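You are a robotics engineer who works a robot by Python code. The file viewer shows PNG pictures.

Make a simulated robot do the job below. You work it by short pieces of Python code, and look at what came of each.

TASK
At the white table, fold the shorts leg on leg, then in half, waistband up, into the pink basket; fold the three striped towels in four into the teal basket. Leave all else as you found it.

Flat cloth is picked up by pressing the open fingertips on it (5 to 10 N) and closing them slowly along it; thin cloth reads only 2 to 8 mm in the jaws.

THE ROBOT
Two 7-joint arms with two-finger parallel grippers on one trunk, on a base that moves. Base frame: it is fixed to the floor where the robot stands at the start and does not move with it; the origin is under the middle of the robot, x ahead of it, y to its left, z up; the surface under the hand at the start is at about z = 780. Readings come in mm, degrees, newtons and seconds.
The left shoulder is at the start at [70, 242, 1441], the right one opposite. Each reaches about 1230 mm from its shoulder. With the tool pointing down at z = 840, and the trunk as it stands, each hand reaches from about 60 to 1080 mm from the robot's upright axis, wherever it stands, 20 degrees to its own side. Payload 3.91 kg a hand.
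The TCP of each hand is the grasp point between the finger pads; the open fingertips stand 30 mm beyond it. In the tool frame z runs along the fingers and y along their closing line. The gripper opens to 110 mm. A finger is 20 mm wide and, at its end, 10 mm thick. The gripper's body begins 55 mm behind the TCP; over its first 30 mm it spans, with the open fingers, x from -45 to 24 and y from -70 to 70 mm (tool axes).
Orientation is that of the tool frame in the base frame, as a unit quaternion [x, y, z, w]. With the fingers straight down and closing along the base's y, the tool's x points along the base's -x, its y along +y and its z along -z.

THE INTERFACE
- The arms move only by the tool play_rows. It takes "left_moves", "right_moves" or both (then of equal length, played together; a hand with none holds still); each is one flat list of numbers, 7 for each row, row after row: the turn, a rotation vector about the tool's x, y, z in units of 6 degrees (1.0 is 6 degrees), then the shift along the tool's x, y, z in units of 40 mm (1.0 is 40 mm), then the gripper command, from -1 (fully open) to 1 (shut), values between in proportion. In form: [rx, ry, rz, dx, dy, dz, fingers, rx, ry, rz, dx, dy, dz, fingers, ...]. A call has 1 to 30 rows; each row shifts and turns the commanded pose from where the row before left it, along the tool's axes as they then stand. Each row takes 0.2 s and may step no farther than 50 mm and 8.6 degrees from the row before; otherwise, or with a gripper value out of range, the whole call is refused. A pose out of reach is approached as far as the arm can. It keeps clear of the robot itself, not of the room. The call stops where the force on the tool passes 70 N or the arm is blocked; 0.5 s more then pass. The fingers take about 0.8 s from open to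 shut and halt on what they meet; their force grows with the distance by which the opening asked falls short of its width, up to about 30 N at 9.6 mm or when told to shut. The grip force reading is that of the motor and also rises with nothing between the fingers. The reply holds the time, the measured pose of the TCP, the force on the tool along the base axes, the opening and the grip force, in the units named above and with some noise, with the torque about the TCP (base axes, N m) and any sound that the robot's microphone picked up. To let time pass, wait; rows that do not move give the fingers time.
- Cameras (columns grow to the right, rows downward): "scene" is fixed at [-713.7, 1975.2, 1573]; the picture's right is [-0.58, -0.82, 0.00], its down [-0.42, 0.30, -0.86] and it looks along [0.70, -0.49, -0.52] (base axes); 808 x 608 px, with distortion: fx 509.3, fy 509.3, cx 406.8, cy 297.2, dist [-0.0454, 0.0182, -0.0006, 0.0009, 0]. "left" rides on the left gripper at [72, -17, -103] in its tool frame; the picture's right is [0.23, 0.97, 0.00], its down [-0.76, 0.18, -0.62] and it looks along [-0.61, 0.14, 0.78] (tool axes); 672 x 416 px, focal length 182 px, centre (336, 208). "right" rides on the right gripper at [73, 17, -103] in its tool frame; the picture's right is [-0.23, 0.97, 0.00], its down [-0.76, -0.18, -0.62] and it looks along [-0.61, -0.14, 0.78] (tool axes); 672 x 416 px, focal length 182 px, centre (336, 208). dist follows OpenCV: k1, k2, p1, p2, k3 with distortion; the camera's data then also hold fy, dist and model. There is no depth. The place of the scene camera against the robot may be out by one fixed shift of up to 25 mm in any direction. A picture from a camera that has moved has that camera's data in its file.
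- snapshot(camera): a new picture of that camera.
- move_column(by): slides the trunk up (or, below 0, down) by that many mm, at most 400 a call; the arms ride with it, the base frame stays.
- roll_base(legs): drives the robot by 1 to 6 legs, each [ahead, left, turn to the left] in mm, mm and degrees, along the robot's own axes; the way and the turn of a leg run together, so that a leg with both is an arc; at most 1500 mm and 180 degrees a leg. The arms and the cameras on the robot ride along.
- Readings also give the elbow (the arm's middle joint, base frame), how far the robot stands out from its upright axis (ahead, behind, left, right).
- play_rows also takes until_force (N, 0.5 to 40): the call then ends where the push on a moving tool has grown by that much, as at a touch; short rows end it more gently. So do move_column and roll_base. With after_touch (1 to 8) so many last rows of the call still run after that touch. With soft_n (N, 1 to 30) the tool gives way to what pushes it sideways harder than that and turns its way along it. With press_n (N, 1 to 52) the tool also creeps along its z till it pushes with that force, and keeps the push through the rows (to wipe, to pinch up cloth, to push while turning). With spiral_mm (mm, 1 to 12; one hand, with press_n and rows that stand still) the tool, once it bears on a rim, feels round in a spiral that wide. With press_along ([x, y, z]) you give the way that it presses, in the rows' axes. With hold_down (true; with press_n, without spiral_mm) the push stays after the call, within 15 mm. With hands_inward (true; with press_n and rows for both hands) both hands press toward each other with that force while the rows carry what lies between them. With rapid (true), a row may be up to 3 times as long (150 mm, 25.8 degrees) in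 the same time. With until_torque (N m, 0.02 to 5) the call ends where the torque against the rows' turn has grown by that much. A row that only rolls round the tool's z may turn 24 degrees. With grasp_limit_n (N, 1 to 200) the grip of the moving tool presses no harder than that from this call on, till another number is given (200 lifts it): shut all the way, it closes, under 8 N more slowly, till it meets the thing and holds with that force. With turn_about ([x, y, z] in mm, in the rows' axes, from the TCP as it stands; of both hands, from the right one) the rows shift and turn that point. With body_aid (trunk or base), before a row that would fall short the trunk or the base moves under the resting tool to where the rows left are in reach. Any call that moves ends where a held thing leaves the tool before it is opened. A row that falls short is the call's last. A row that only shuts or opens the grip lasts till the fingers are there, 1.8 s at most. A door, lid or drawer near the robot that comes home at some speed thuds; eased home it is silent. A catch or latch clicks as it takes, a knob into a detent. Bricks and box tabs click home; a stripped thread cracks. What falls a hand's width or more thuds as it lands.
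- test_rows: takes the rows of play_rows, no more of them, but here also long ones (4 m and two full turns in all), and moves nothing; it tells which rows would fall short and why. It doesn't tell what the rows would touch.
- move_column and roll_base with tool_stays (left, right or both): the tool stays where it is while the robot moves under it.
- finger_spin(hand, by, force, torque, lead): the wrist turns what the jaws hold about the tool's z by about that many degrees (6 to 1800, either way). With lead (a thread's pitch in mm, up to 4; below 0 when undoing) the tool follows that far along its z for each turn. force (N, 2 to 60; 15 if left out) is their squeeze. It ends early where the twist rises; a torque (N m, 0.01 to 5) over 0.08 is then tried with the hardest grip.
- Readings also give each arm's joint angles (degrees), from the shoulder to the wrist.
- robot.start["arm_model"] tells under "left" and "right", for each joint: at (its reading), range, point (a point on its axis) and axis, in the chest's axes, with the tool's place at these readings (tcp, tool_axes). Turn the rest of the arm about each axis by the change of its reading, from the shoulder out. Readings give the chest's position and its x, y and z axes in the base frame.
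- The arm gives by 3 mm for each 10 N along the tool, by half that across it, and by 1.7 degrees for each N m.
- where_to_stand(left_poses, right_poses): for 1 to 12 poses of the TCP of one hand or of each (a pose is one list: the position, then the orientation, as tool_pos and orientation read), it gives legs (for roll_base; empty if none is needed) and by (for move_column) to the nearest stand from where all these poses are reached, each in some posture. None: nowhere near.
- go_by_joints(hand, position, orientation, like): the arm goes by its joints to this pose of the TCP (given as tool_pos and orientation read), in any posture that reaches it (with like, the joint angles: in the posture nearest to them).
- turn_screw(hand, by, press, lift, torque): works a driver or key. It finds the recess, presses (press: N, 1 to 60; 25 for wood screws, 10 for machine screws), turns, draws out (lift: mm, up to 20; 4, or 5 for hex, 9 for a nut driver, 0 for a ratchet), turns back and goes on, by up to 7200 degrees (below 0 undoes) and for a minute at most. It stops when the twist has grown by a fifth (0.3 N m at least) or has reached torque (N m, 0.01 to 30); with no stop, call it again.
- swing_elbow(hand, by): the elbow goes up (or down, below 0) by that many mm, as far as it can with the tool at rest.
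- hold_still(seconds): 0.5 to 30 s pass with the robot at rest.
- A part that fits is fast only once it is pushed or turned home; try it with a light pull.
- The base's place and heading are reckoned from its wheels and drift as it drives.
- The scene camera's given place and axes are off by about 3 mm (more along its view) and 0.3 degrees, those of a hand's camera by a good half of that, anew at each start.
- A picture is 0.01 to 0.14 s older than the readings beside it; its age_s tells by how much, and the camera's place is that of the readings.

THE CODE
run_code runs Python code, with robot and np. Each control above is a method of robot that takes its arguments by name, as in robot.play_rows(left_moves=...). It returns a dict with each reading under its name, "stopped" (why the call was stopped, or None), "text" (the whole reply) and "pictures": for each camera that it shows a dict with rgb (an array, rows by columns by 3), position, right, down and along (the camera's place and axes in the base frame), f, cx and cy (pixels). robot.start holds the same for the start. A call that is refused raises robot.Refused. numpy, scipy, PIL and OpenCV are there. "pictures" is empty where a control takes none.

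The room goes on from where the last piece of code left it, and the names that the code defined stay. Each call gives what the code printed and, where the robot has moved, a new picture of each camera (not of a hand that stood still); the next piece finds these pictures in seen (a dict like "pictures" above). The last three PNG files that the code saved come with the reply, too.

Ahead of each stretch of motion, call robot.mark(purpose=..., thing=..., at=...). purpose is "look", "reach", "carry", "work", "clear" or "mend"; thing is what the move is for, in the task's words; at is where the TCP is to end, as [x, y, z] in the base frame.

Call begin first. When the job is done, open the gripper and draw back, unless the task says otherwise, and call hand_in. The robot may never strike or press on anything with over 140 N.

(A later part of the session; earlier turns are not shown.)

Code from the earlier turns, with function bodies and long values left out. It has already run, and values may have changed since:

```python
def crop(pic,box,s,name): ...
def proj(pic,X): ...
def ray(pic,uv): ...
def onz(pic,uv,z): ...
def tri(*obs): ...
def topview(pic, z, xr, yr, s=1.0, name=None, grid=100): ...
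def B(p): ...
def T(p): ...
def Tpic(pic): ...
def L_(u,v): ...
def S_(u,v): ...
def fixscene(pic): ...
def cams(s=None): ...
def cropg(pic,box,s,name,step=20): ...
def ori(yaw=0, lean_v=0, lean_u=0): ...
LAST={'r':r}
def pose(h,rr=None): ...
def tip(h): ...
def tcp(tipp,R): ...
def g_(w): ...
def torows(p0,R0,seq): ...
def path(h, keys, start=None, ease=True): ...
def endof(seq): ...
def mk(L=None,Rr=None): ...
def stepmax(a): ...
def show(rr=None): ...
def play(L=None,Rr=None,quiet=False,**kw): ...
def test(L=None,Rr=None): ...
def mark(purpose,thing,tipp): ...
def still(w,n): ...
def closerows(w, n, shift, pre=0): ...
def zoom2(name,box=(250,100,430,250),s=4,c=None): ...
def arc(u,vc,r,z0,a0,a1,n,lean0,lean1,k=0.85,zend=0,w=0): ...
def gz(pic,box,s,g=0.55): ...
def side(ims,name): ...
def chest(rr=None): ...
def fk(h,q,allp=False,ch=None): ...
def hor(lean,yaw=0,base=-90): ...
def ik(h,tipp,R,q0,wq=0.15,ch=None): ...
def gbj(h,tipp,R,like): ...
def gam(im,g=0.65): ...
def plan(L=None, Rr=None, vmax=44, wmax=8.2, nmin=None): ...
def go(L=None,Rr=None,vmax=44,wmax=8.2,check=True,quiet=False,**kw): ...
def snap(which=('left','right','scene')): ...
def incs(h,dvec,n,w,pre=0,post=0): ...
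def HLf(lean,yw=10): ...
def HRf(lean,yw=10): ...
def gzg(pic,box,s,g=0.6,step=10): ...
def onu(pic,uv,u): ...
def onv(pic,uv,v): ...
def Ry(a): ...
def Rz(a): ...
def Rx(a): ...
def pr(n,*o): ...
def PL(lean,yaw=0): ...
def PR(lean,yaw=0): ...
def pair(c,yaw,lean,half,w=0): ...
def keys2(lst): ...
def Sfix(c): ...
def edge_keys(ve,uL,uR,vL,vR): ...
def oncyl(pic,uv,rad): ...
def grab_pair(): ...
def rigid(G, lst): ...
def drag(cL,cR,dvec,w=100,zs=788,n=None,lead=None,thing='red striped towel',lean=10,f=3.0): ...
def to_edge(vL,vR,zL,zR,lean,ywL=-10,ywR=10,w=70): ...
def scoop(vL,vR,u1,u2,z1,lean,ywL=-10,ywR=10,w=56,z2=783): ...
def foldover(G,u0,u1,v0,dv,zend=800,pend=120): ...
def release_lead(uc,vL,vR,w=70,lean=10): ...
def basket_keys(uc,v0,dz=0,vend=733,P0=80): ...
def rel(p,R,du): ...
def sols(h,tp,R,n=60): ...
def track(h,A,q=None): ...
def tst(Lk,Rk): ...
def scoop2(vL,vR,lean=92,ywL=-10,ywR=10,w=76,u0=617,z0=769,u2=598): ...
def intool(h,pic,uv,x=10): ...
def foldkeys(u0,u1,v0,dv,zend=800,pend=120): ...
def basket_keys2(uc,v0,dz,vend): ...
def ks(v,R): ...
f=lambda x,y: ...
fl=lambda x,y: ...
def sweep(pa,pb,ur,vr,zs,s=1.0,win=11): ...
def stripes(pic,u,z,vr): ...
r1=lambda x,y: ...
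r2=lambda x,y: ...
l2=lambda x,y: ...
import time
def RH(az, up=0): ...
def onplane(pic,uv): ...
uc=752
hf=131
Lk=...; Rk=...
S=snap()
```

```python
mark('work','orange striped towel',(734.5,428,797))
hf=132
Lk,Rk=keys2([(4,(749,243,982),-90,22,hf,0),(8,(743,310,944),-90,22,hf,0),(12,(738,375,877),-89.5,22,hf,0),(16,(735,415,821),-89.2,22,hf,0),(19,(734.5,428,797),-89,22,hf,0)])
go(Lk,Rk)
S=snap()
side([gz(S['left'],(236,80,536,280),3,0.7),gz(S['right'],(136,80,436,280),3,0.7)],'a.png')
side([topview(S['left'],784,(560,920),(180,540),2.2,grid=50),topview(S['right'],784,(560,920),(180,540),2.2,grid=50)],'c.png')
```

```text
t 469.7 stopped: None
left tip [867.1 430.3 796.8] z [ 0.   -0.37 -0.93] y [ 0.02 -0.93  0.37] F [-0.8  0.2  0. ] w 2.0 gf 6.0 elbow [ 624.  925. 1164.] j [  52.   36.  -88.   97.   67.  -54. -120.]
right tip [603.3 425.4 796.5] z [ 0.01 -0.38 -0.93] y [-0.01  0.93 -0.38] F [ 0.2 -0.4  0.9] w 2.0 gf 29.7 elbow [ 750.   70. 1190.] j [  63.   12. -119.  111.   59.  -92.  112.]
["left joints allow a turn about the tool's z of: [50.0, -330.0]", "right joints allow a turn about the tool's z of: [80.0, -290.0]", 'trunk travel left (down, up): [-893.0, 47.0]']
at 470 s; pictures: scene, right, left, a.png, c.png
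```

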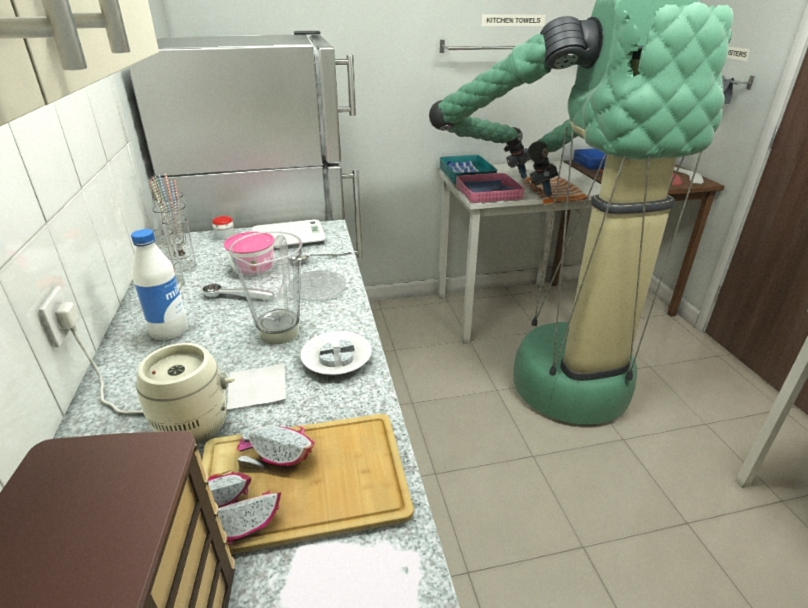

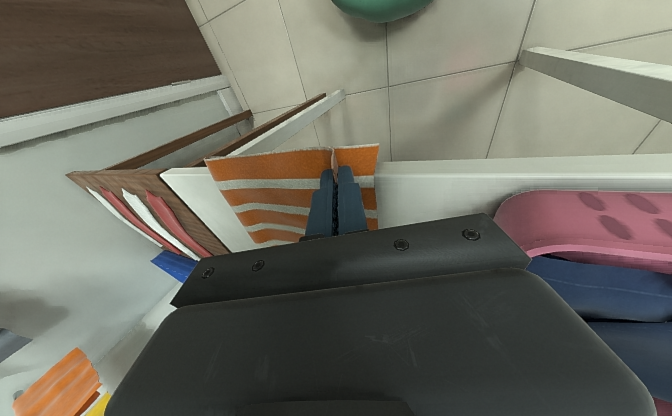

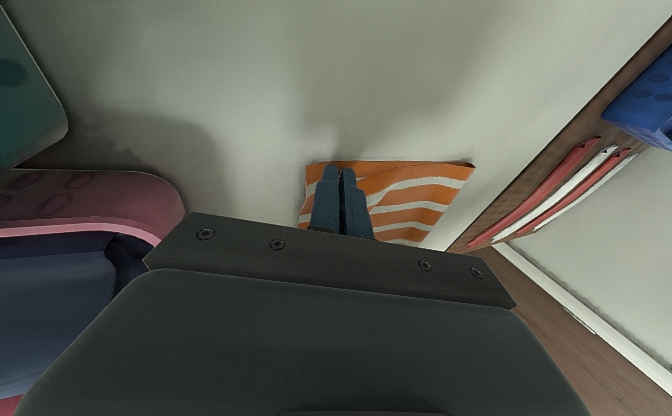

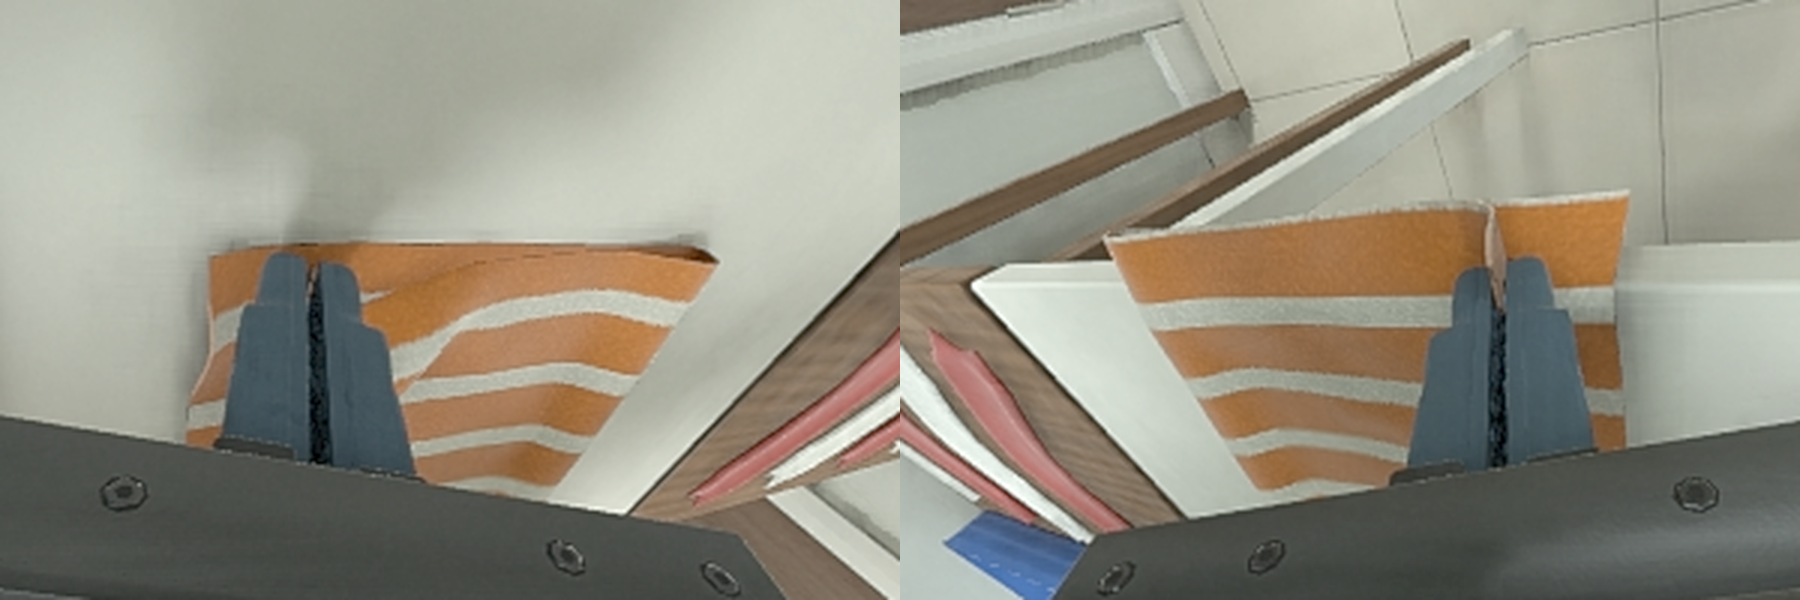

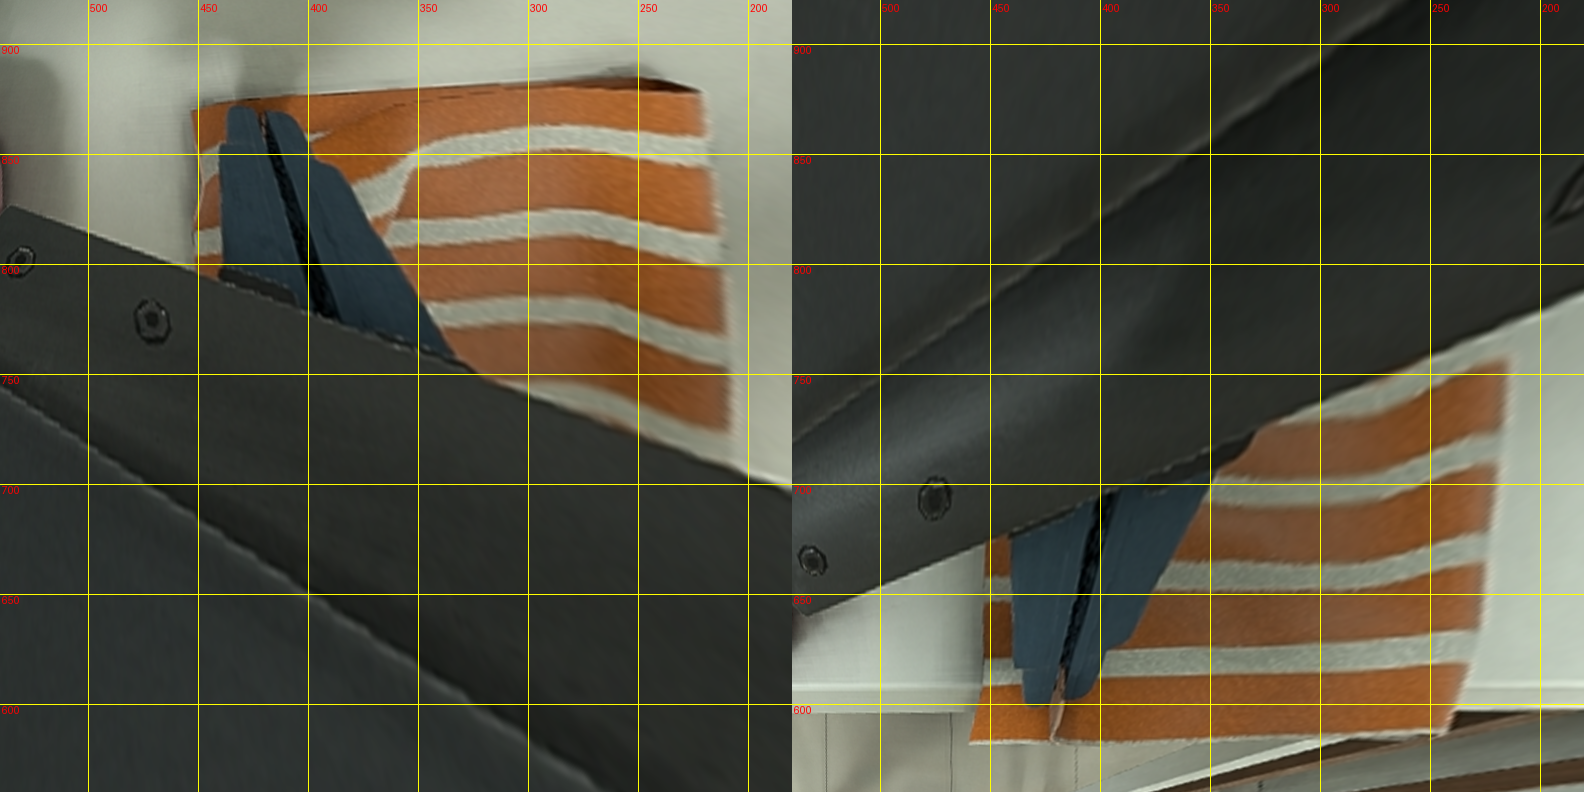

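```python
mark('clear','orange striped towel',(720,440,870))
ve=428;uL=867;uR=603
Lk=[(2,(uL,431,798),PL(22,-89),26),(6,(uL,450,828),PL(22,-89),36),(10,(845,450,870),PL(22,-78),44)]
Rk=[(2,(uR,426,798),PR(22,-89),24),(6,(uR-3,446,828),PR(22,-89),34),(10,(585,410,850),PR(22,-66),44)]
go(Lk,Rk)
S=snap()
side([gz(S['left'],(236,60,536,260),5,0.7)],'a.png')
side([topview(S['left'],784,(560,920),(180,540),2.2,grid=50),topview(S['right'],784,(560,920),(180,540),2.2,grid=50)],'c.png')
side([gz(S['scene'],(500,150,620,230),9,0.8)],'b.png')
```

```text
t 472.3 stopped: None
left tip [845.2 450.5 869.4] z [ 0.08 -0.37 -0.93] y [ 0.19 -0.91  0.38] F [-0.7  0.4 -0.3] w 44.9 gf 0.1 elbow [ 605.  969. 1191.] j [  53.   42.  -86.  109.   61.  -58. -102.]
right tip [584.7 409.7 850.5] z [ 0.15 -0.34 -0.93] y [-0.38  0.85 -0.37] F [-0.1 -0.2  0.9] w 44.2 gf 0.1 elbow [ 777.   79. 1242.] j [  70.   11. -124.  121.   55.  -93.   99.]
["left joints allow a turn about the tool's z of: [100.0, -320.0]", "right joints allow a turn about the tool's z of: [90.0, -280.0]", 'trunk travel left (down, up): [-893.0, 47.0]']
at 472 s; pictures: scene, right, left, a.png, c.png, b.png
```

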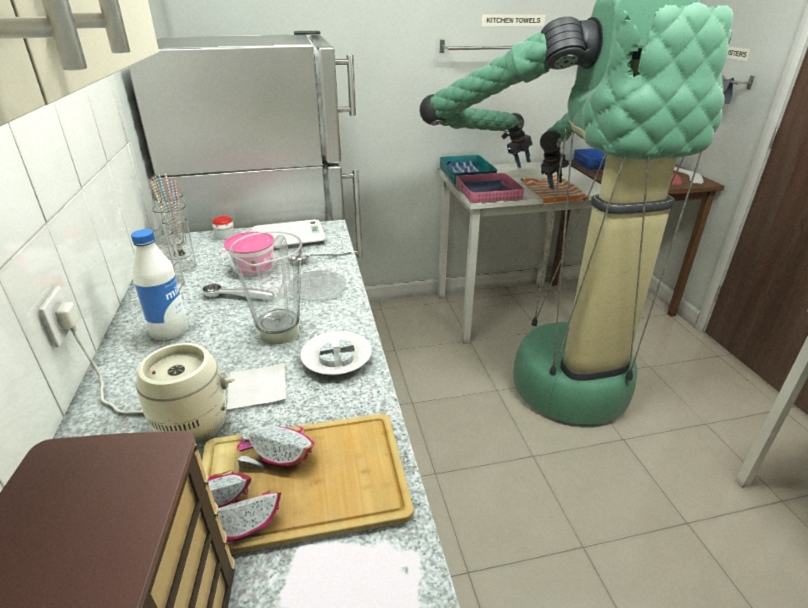

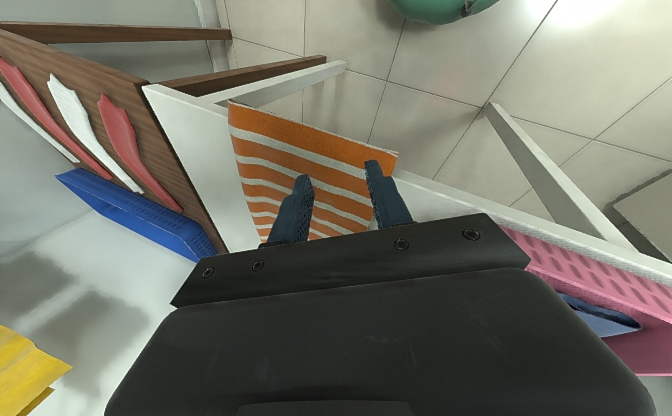

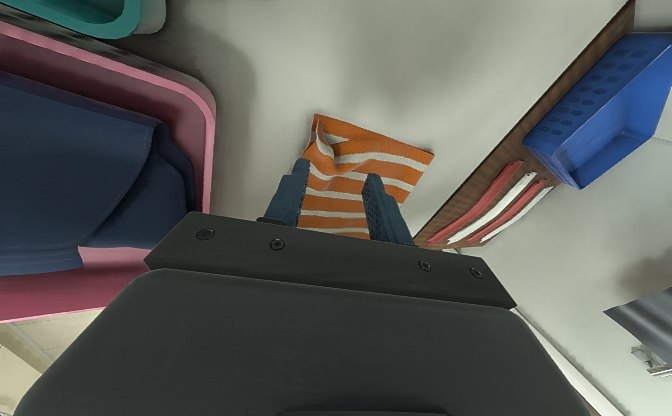

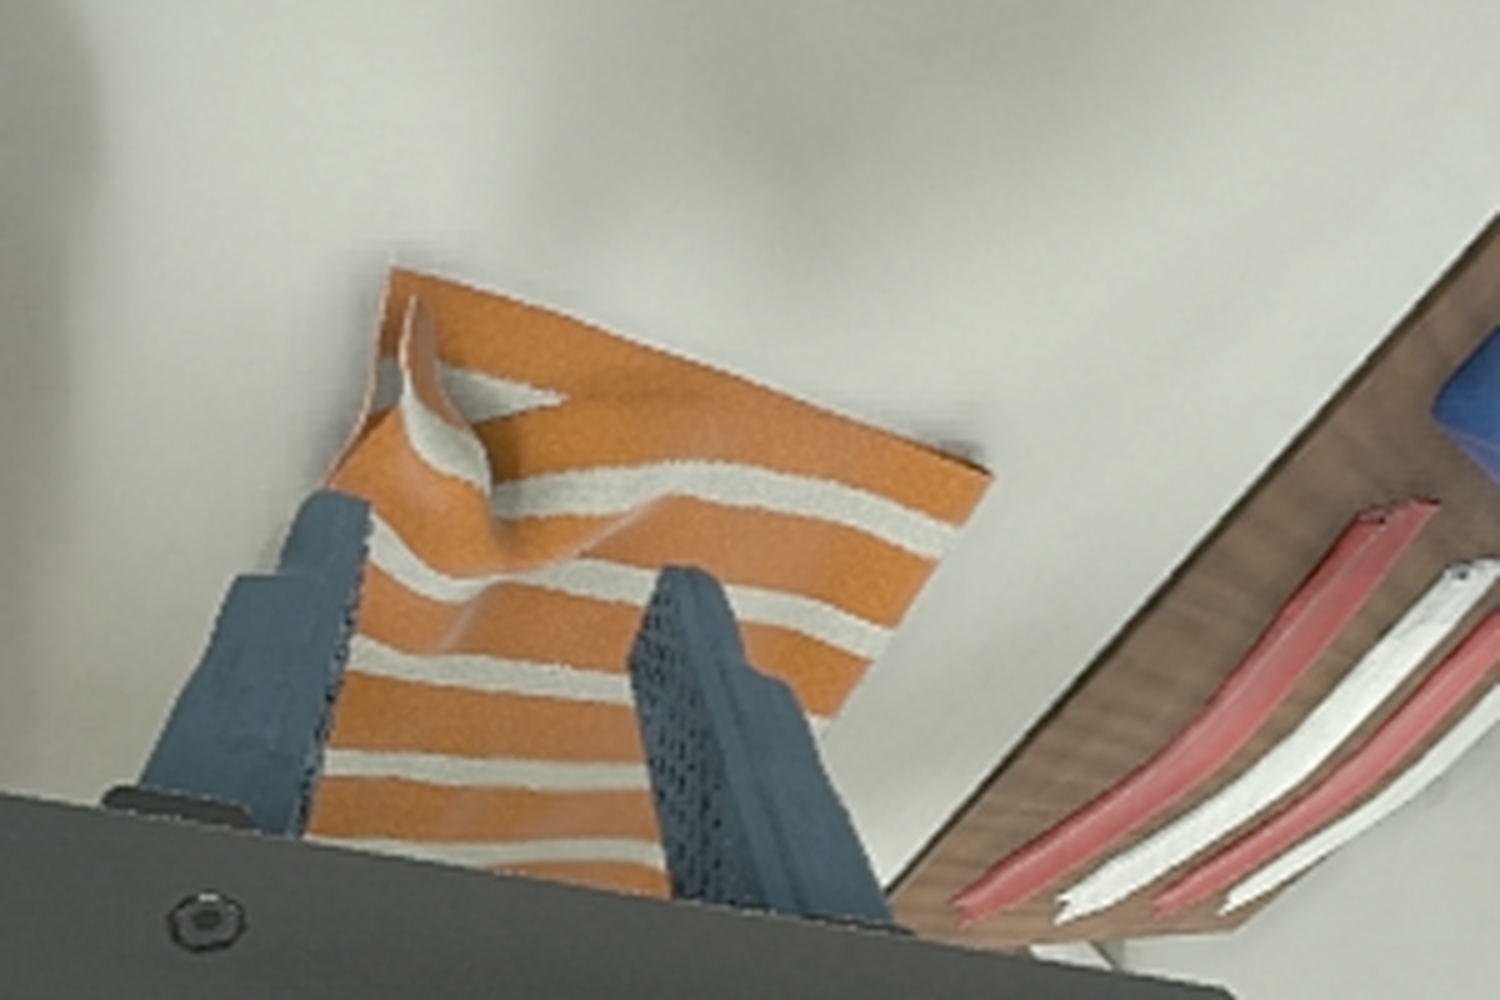

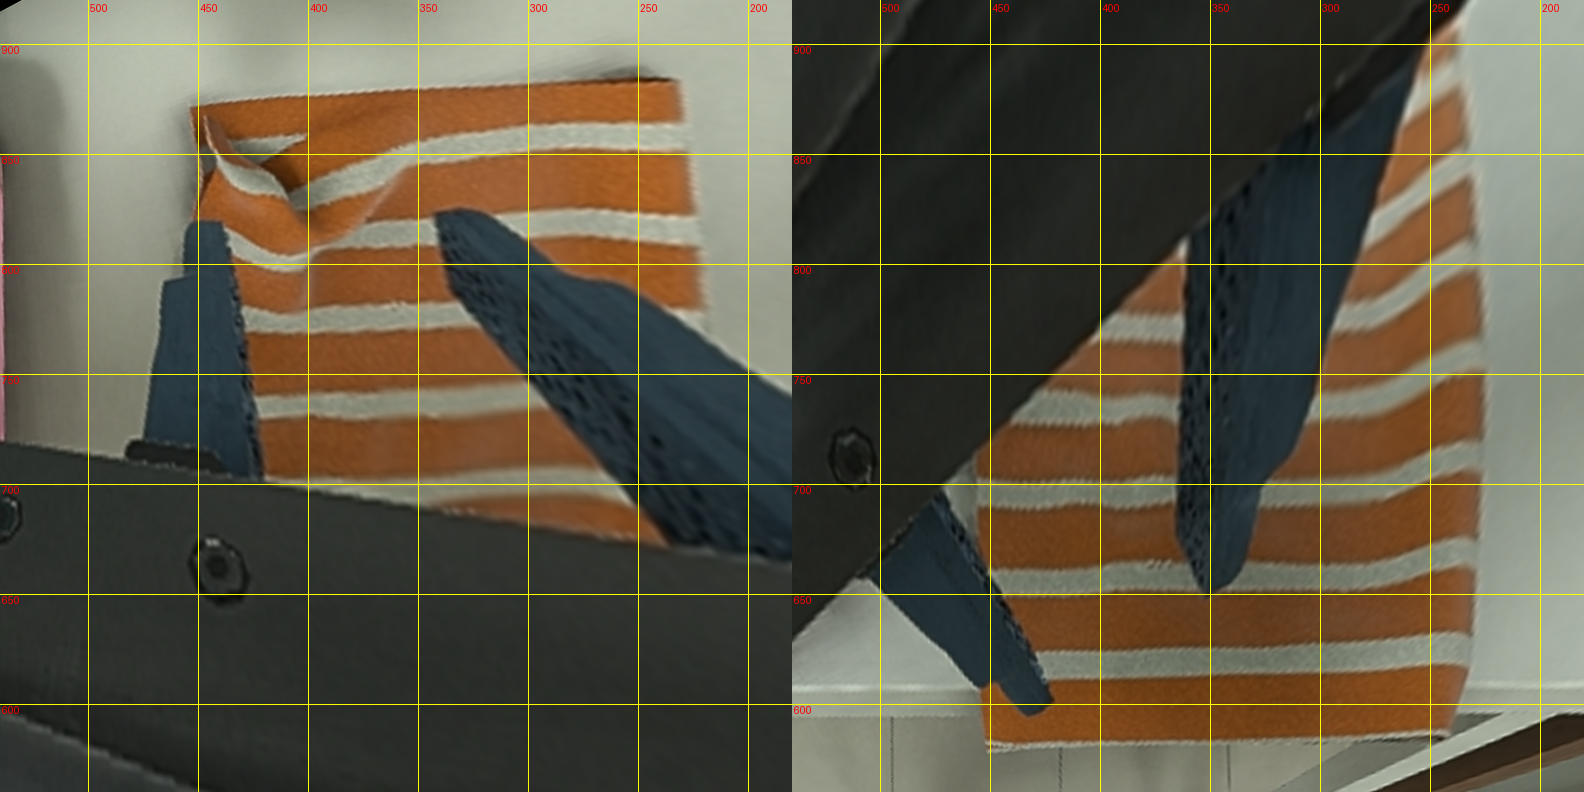

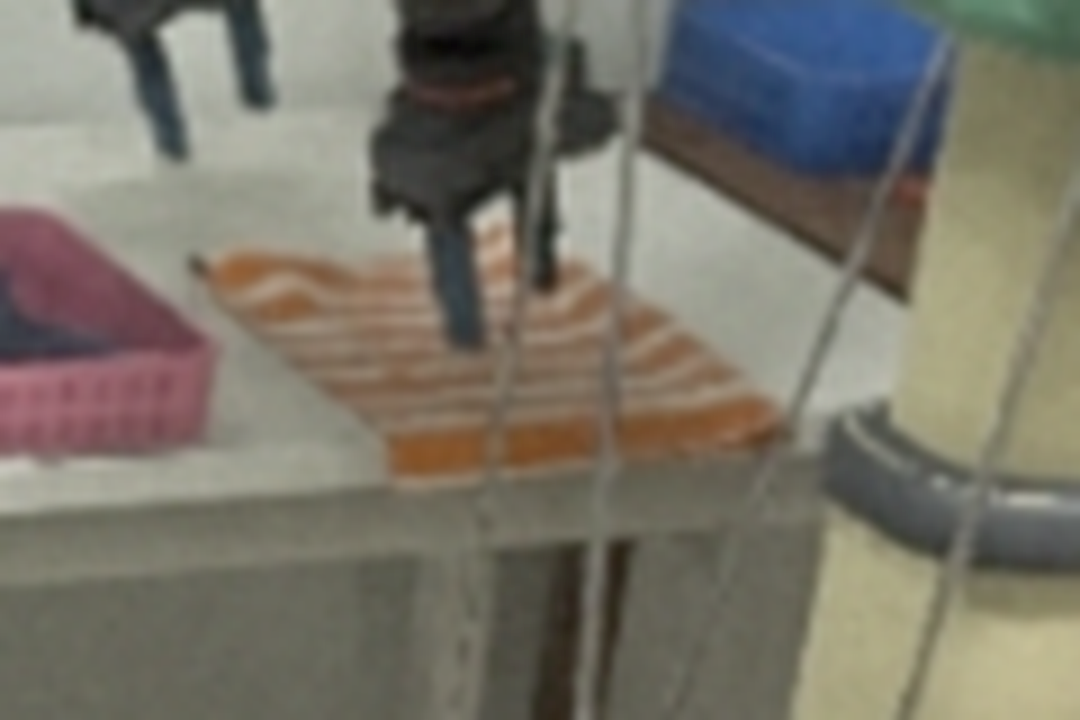

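```python
mark('reach','orange striped towel',(555,345,774))
vL=428;vR=262
Lk=[(6,(735,448,878),PL(36,-50),50),(13,(578,vL+10,848),PL(62,-16),62),(19,(555,vL+8,774),PL(92,-10),62)]
Rk=[(6,(560,vR+60,850),PR(30,-30),50),(13,(550,vR,818),PR(62,2),62),(19,(555,vR-8,774),PR(92,10),62)]
go(Lk,Rk)
S=snap()
side([gzg(S['left'],(286,90,396,240),7,0.7),gzg(S['right'],(286,90,396,240),7,0.7)],'a.png')
side([gz(S['scene'],(500,150,620,230),9,0.8)],'c.png')
```

```text
t 477.3 stopped: None
left tip [554.8 437.2 773.7] z [ 0.98 -0.18  0.03] y [-0.03  0.    1.  ] F [-1.5  0.4 -0.1] w 62.9 gf 0.1 elbow [188. 902. 986.] j [ -11.   34.  -69.  104. -102.  -64.   25.]
right tip [555.2 253.6 774.4] z [0.98 0.17 0.03] y [ 0.03  0.   -1.  ] F [ 0.5 -0.8  1.3] w 62.2 gf 0.1 elbow [ 572. -109. 1067.] j [  41.   31. -139.  106.  -68. -114.   34.]
["left joints allow a turn about the tool's z of: [230.0, -140.0]", "right joints allow a turn about the tool's z of: [140.0, -200.0]", 'trunk travel left (down, up): [-893.0, 47.0]']
at 477 s; pictures: scene, right, left, a.png, c.png
```

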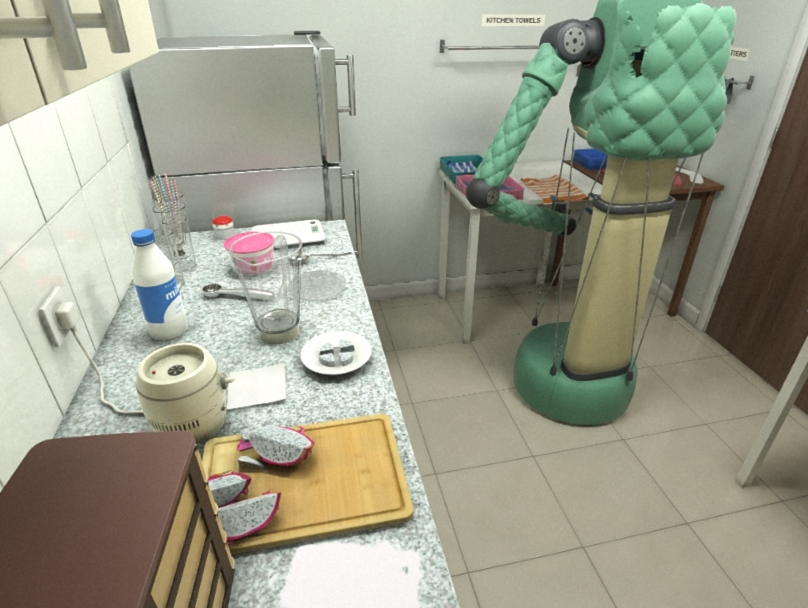

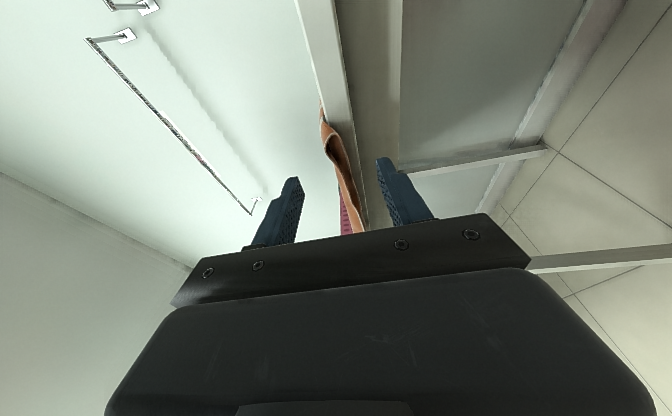

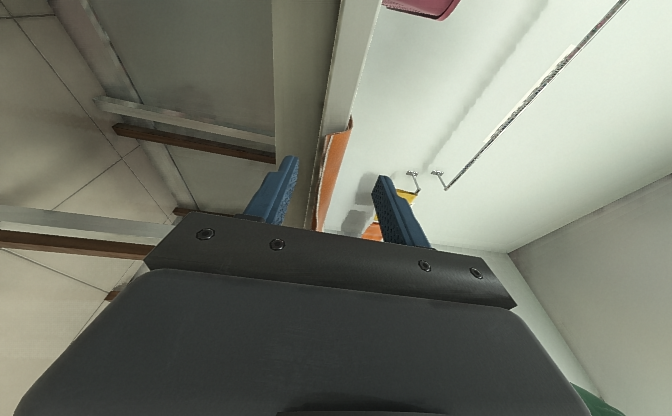

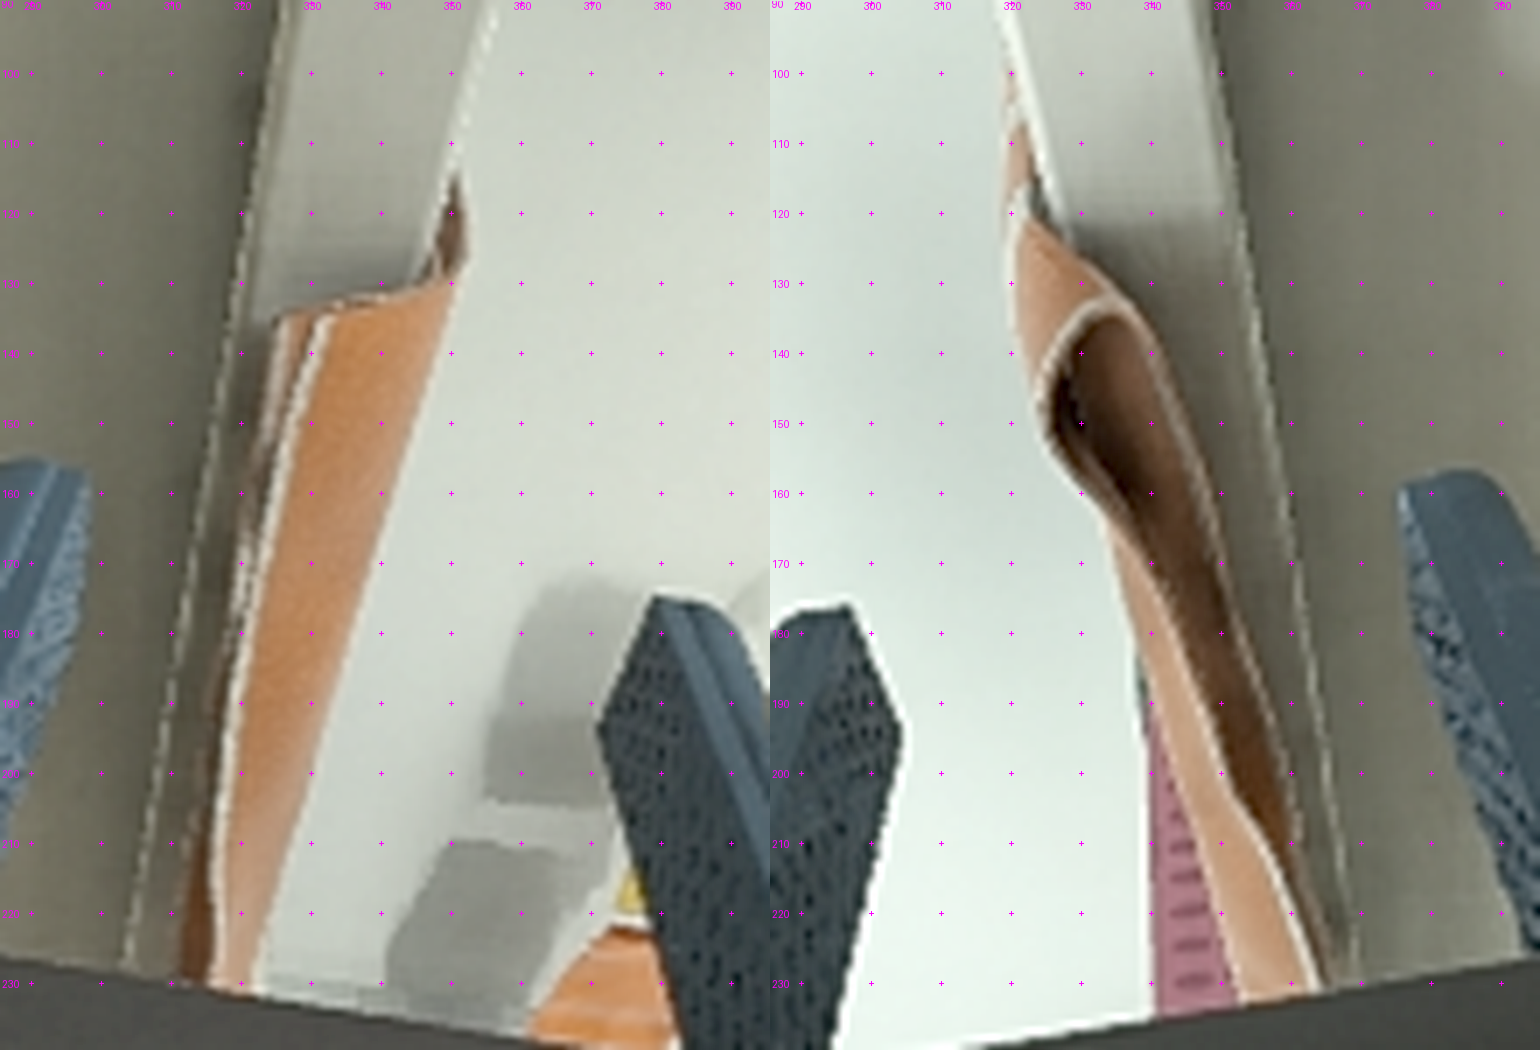

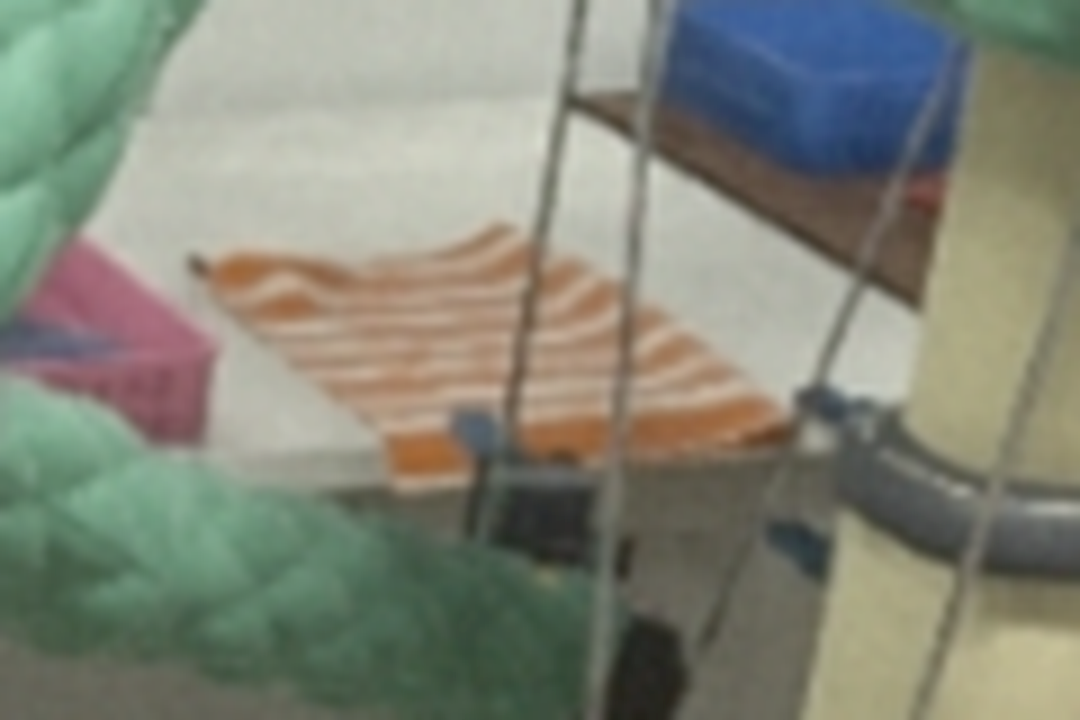

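```python
mark('reach','orange striped towel',(604,346,783))
def ks(v,R,u2): return [(4,(606,v,774),R,62),(7,(605,v,779),R,32),(9,(u2,v,783),R,8),(10,(u2,v,783),R,0),(13,(u2,v,783),R,0)]
go(ks(429,PL(92,-10),603),ks(263,PR(92,10),605))
S=snap()
side([gzg(S['left'],(316,130,366,210),12,0.5),gzg(S['right'],(310,130,360,210),12,0.5)],'a.png')
```

```text
t 480.6 stopped: None
left tip [603.1 428.5 783.6] z [ 0.98 -0.18  0.03] y [-0.03  0.    1.  ] F [-1.5  0.5 -0.1] w 2.7 gf 30.3 elbow [211. 893. 978.] j [ -8.  33. -67. 104. -99. -61.  24.]
right tip [605.1 262.9 782.6] z [0.98 0.17 0.04] y [ 0.04  0.01 -1.  ] F [ 0.4 -0.9  1.5] w 2.7 gf 18.4 elbow [ 490. -173. 1060.] j [  30.   40. -118.  106.  -76.  -96.   30.]
["left joints allow a turn about the tool's z of: [200.0, -150.0]", "right joints allow a turn about the tool's z of: [140.0, -210.0]", 'trunk travel left (down, up): [-893.0, 47.0]']
at 481 s; pictures: scene, right, left, a.png
```

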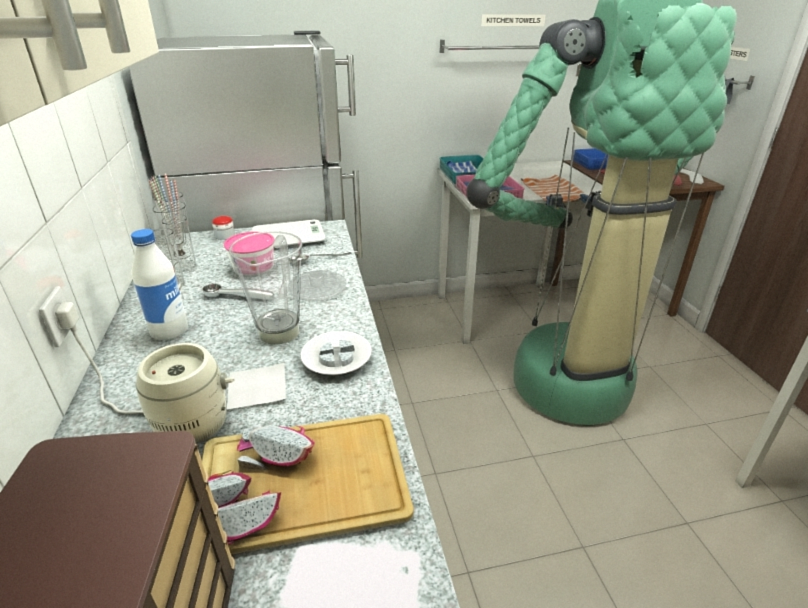

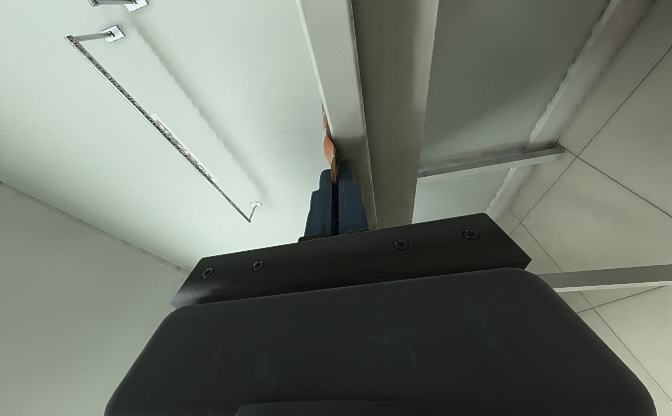

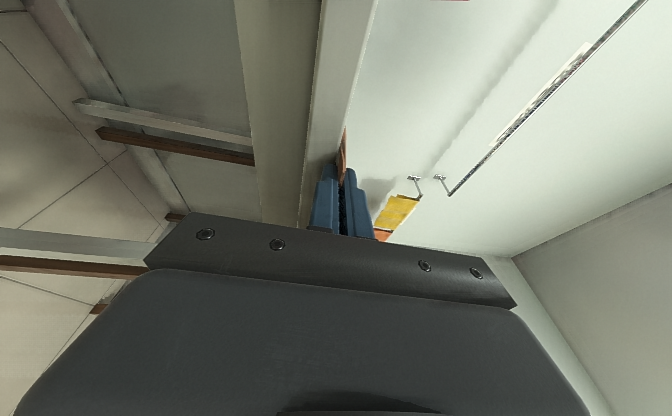

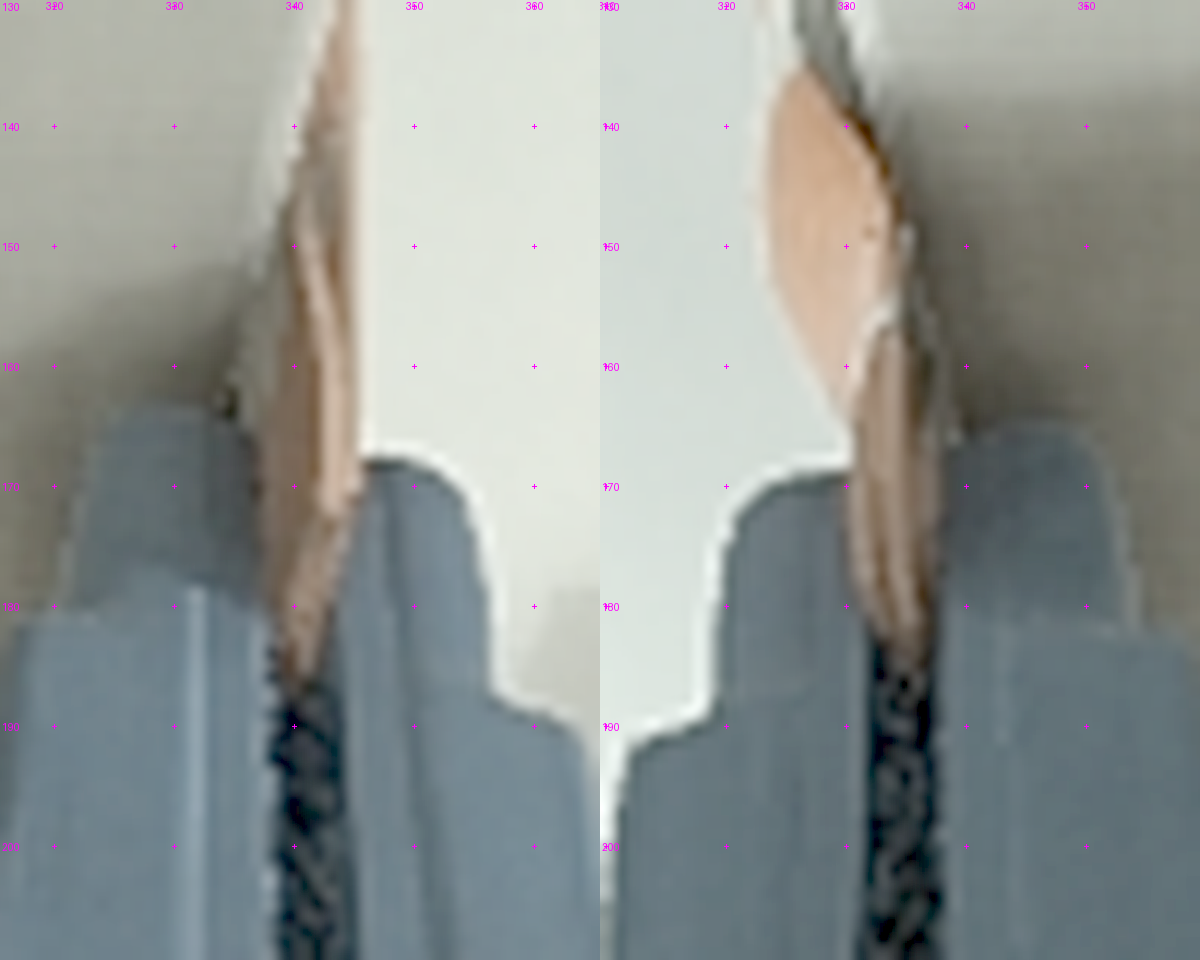

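```python
G=grab_pair();v0=(tip('left')[1]+tip('right')[1])/2
mark('work','orange striped towel',(846.5,v0+3,802))
fk_=foldkeys(604,846.5,v0,3,zend=802);fk_=[(t,c,y,p,w) for (t,c,_,p,w),y in zip(fk_,(0,0.8,2,3.2,3.8))]
go(*rigid(G,fk_))
S=snap()
side([gz(S['left'],(136,0,536,300),2,0.7),gz(S['right'],(136,0,536,300),2,0.7)],'a.png')
side([topview(S['left'],786,(660,940),(180,500),2.4,grid=50),topview(S['right'],786,(660,940),(180,500),2.4,grid=50)],'b.png')
```

```text
t 485.2 stopped: None
left tip [841.9 432.5 803.5] z [-0.45 -0.21 -0.87] y [ 0.88  0.06 -0.47] F [-0.4 -0.3 -0.2] w 2.7 gf 30.2 elbow [ 550.  803. 1018.] j [  31.   21.  -51.   86.   64. -102.  -37.]
right tip [850.8 265.8 801.5] z [-0.47  0.14 -0.87] y [-0.88 -0.05  0.46] F [0.  0.2 0.8] w 2.7 gf 18.6 elbow [ 700. -130. 1240.] j [  64.   35. -102.   87.   98.  -72.  -42.]
["left joints allow a turn about the tool's z of: [130.0, -220.0]", "right joints allow a turn about the tool's z of: [230.0, -130.0]", 'trunk travel left (down, up): [-893.0, 47.0]']
at 485 s; pictures: scene, right, left, a.png, b.png
```

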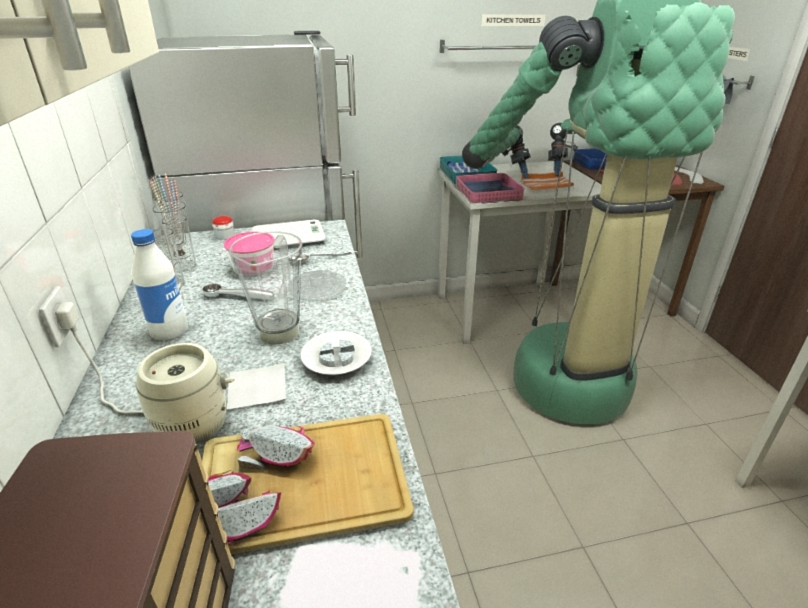

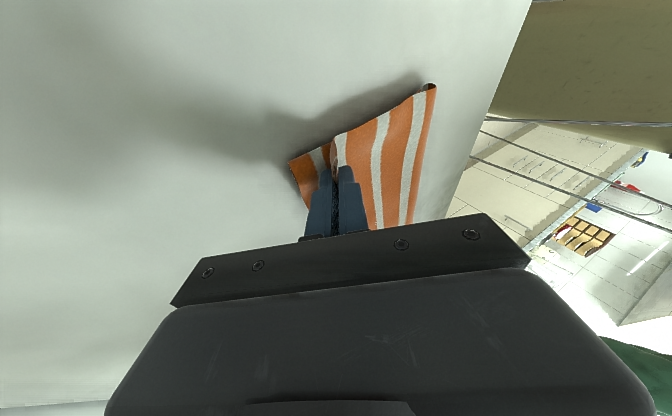

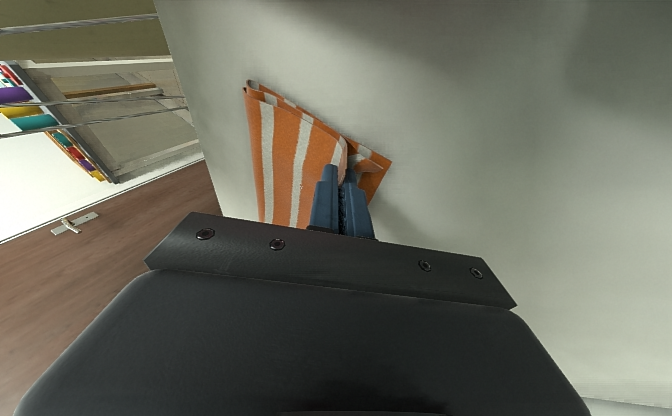

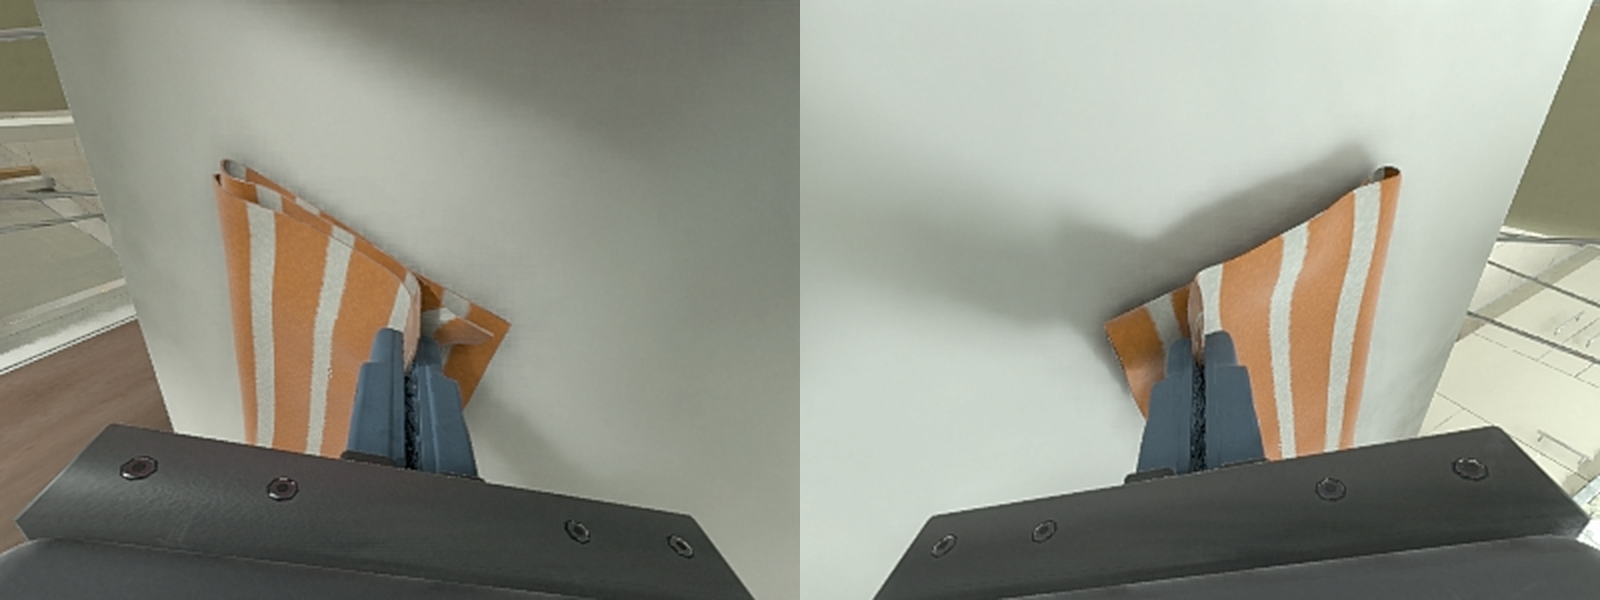

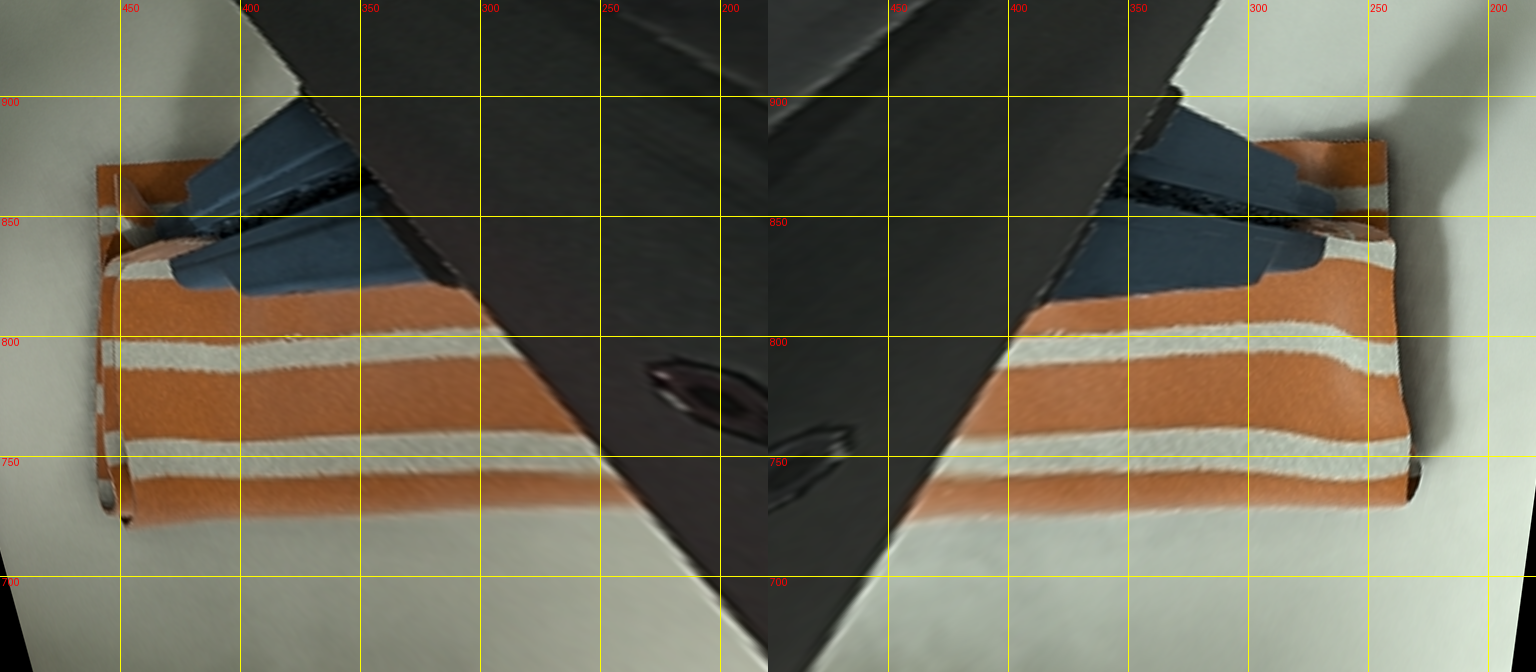

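```python
def drag2(cL,cR,dL,dR,w,zs,lead,thing,lean=10,f=3.0):
    DL=ori(yaw=-90,lean_v=lean);DR=ori(yaw=90,lean_v=-lean);c=(np.array(cL)+cR)/2
    mark('reach',thing,(c[0],c[1],zs));t0=lead[0][-1][0]
    go(lead[0]+[(t0+4,(cL[0],cL[1],zs),DL,w)],lead[1]+[(t0+4,(cR[0],cR[1],zs),DR,w)],quiet=True)
    n=int(np.linalg.norm(dR)/14+4);mark('work',thing,(c[0]+dR[0],c[1]+dR[1],zs))
    rr=robot.play_rows(left_moves=incs('left',dL,n,w,pre=4),right_moves=incs('right',dR,n,w,pre=4),press_n=f);LAST['r']=rr;show()
drag2((826,392),(830,277),(-172,0,0),(-177,0,0),52,792,release_lead(828,392,277,w=52),'orange striped towel')
S=snap()
side([gz(S['left'],(136,0,536,300),2,0.7),gz(S['right'],(136,0,536,300),2,0.7)],'a.png')
side([topview(S['left'],787,(530,790),(180,500),2.4,grid=50),topview(S['right'],787,(530,790),(180,500),2.4,grid=50)],'b.png')
```

```text
t 495.2 stopped: None
left tip [653.7 391.4 786.3] z [ 0.   -0.17 -0.99] y [1.   0.01 0.  ] F [0.6 0.3 3.1] w 50.3 gf 0.4 elbow [419. 874. 988.] j [ 16.  30. -62. 116.  32. -87. -25.]
right tip [652.5 278.8 785.4] z [-0.01  0.17 -0.99] y [-1.   -0.    0.01] F [ 0.6 -0.5  3.6] w 51.7 gf 0.3 elbow [ 610. -214. 1208.] j [  55.   46. -108.  120.   45.  -59.   -2.]
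["left joints allow a turn about the tool's z of: [210.0, -160.0]", "right joints allow a turn about the tool's z of: [250.0, -200.0]", 'trunk travel left (down, up): [-893.0, 47.0]']
at 495 s; pictures: scene, right, left, a.png, b.png
```

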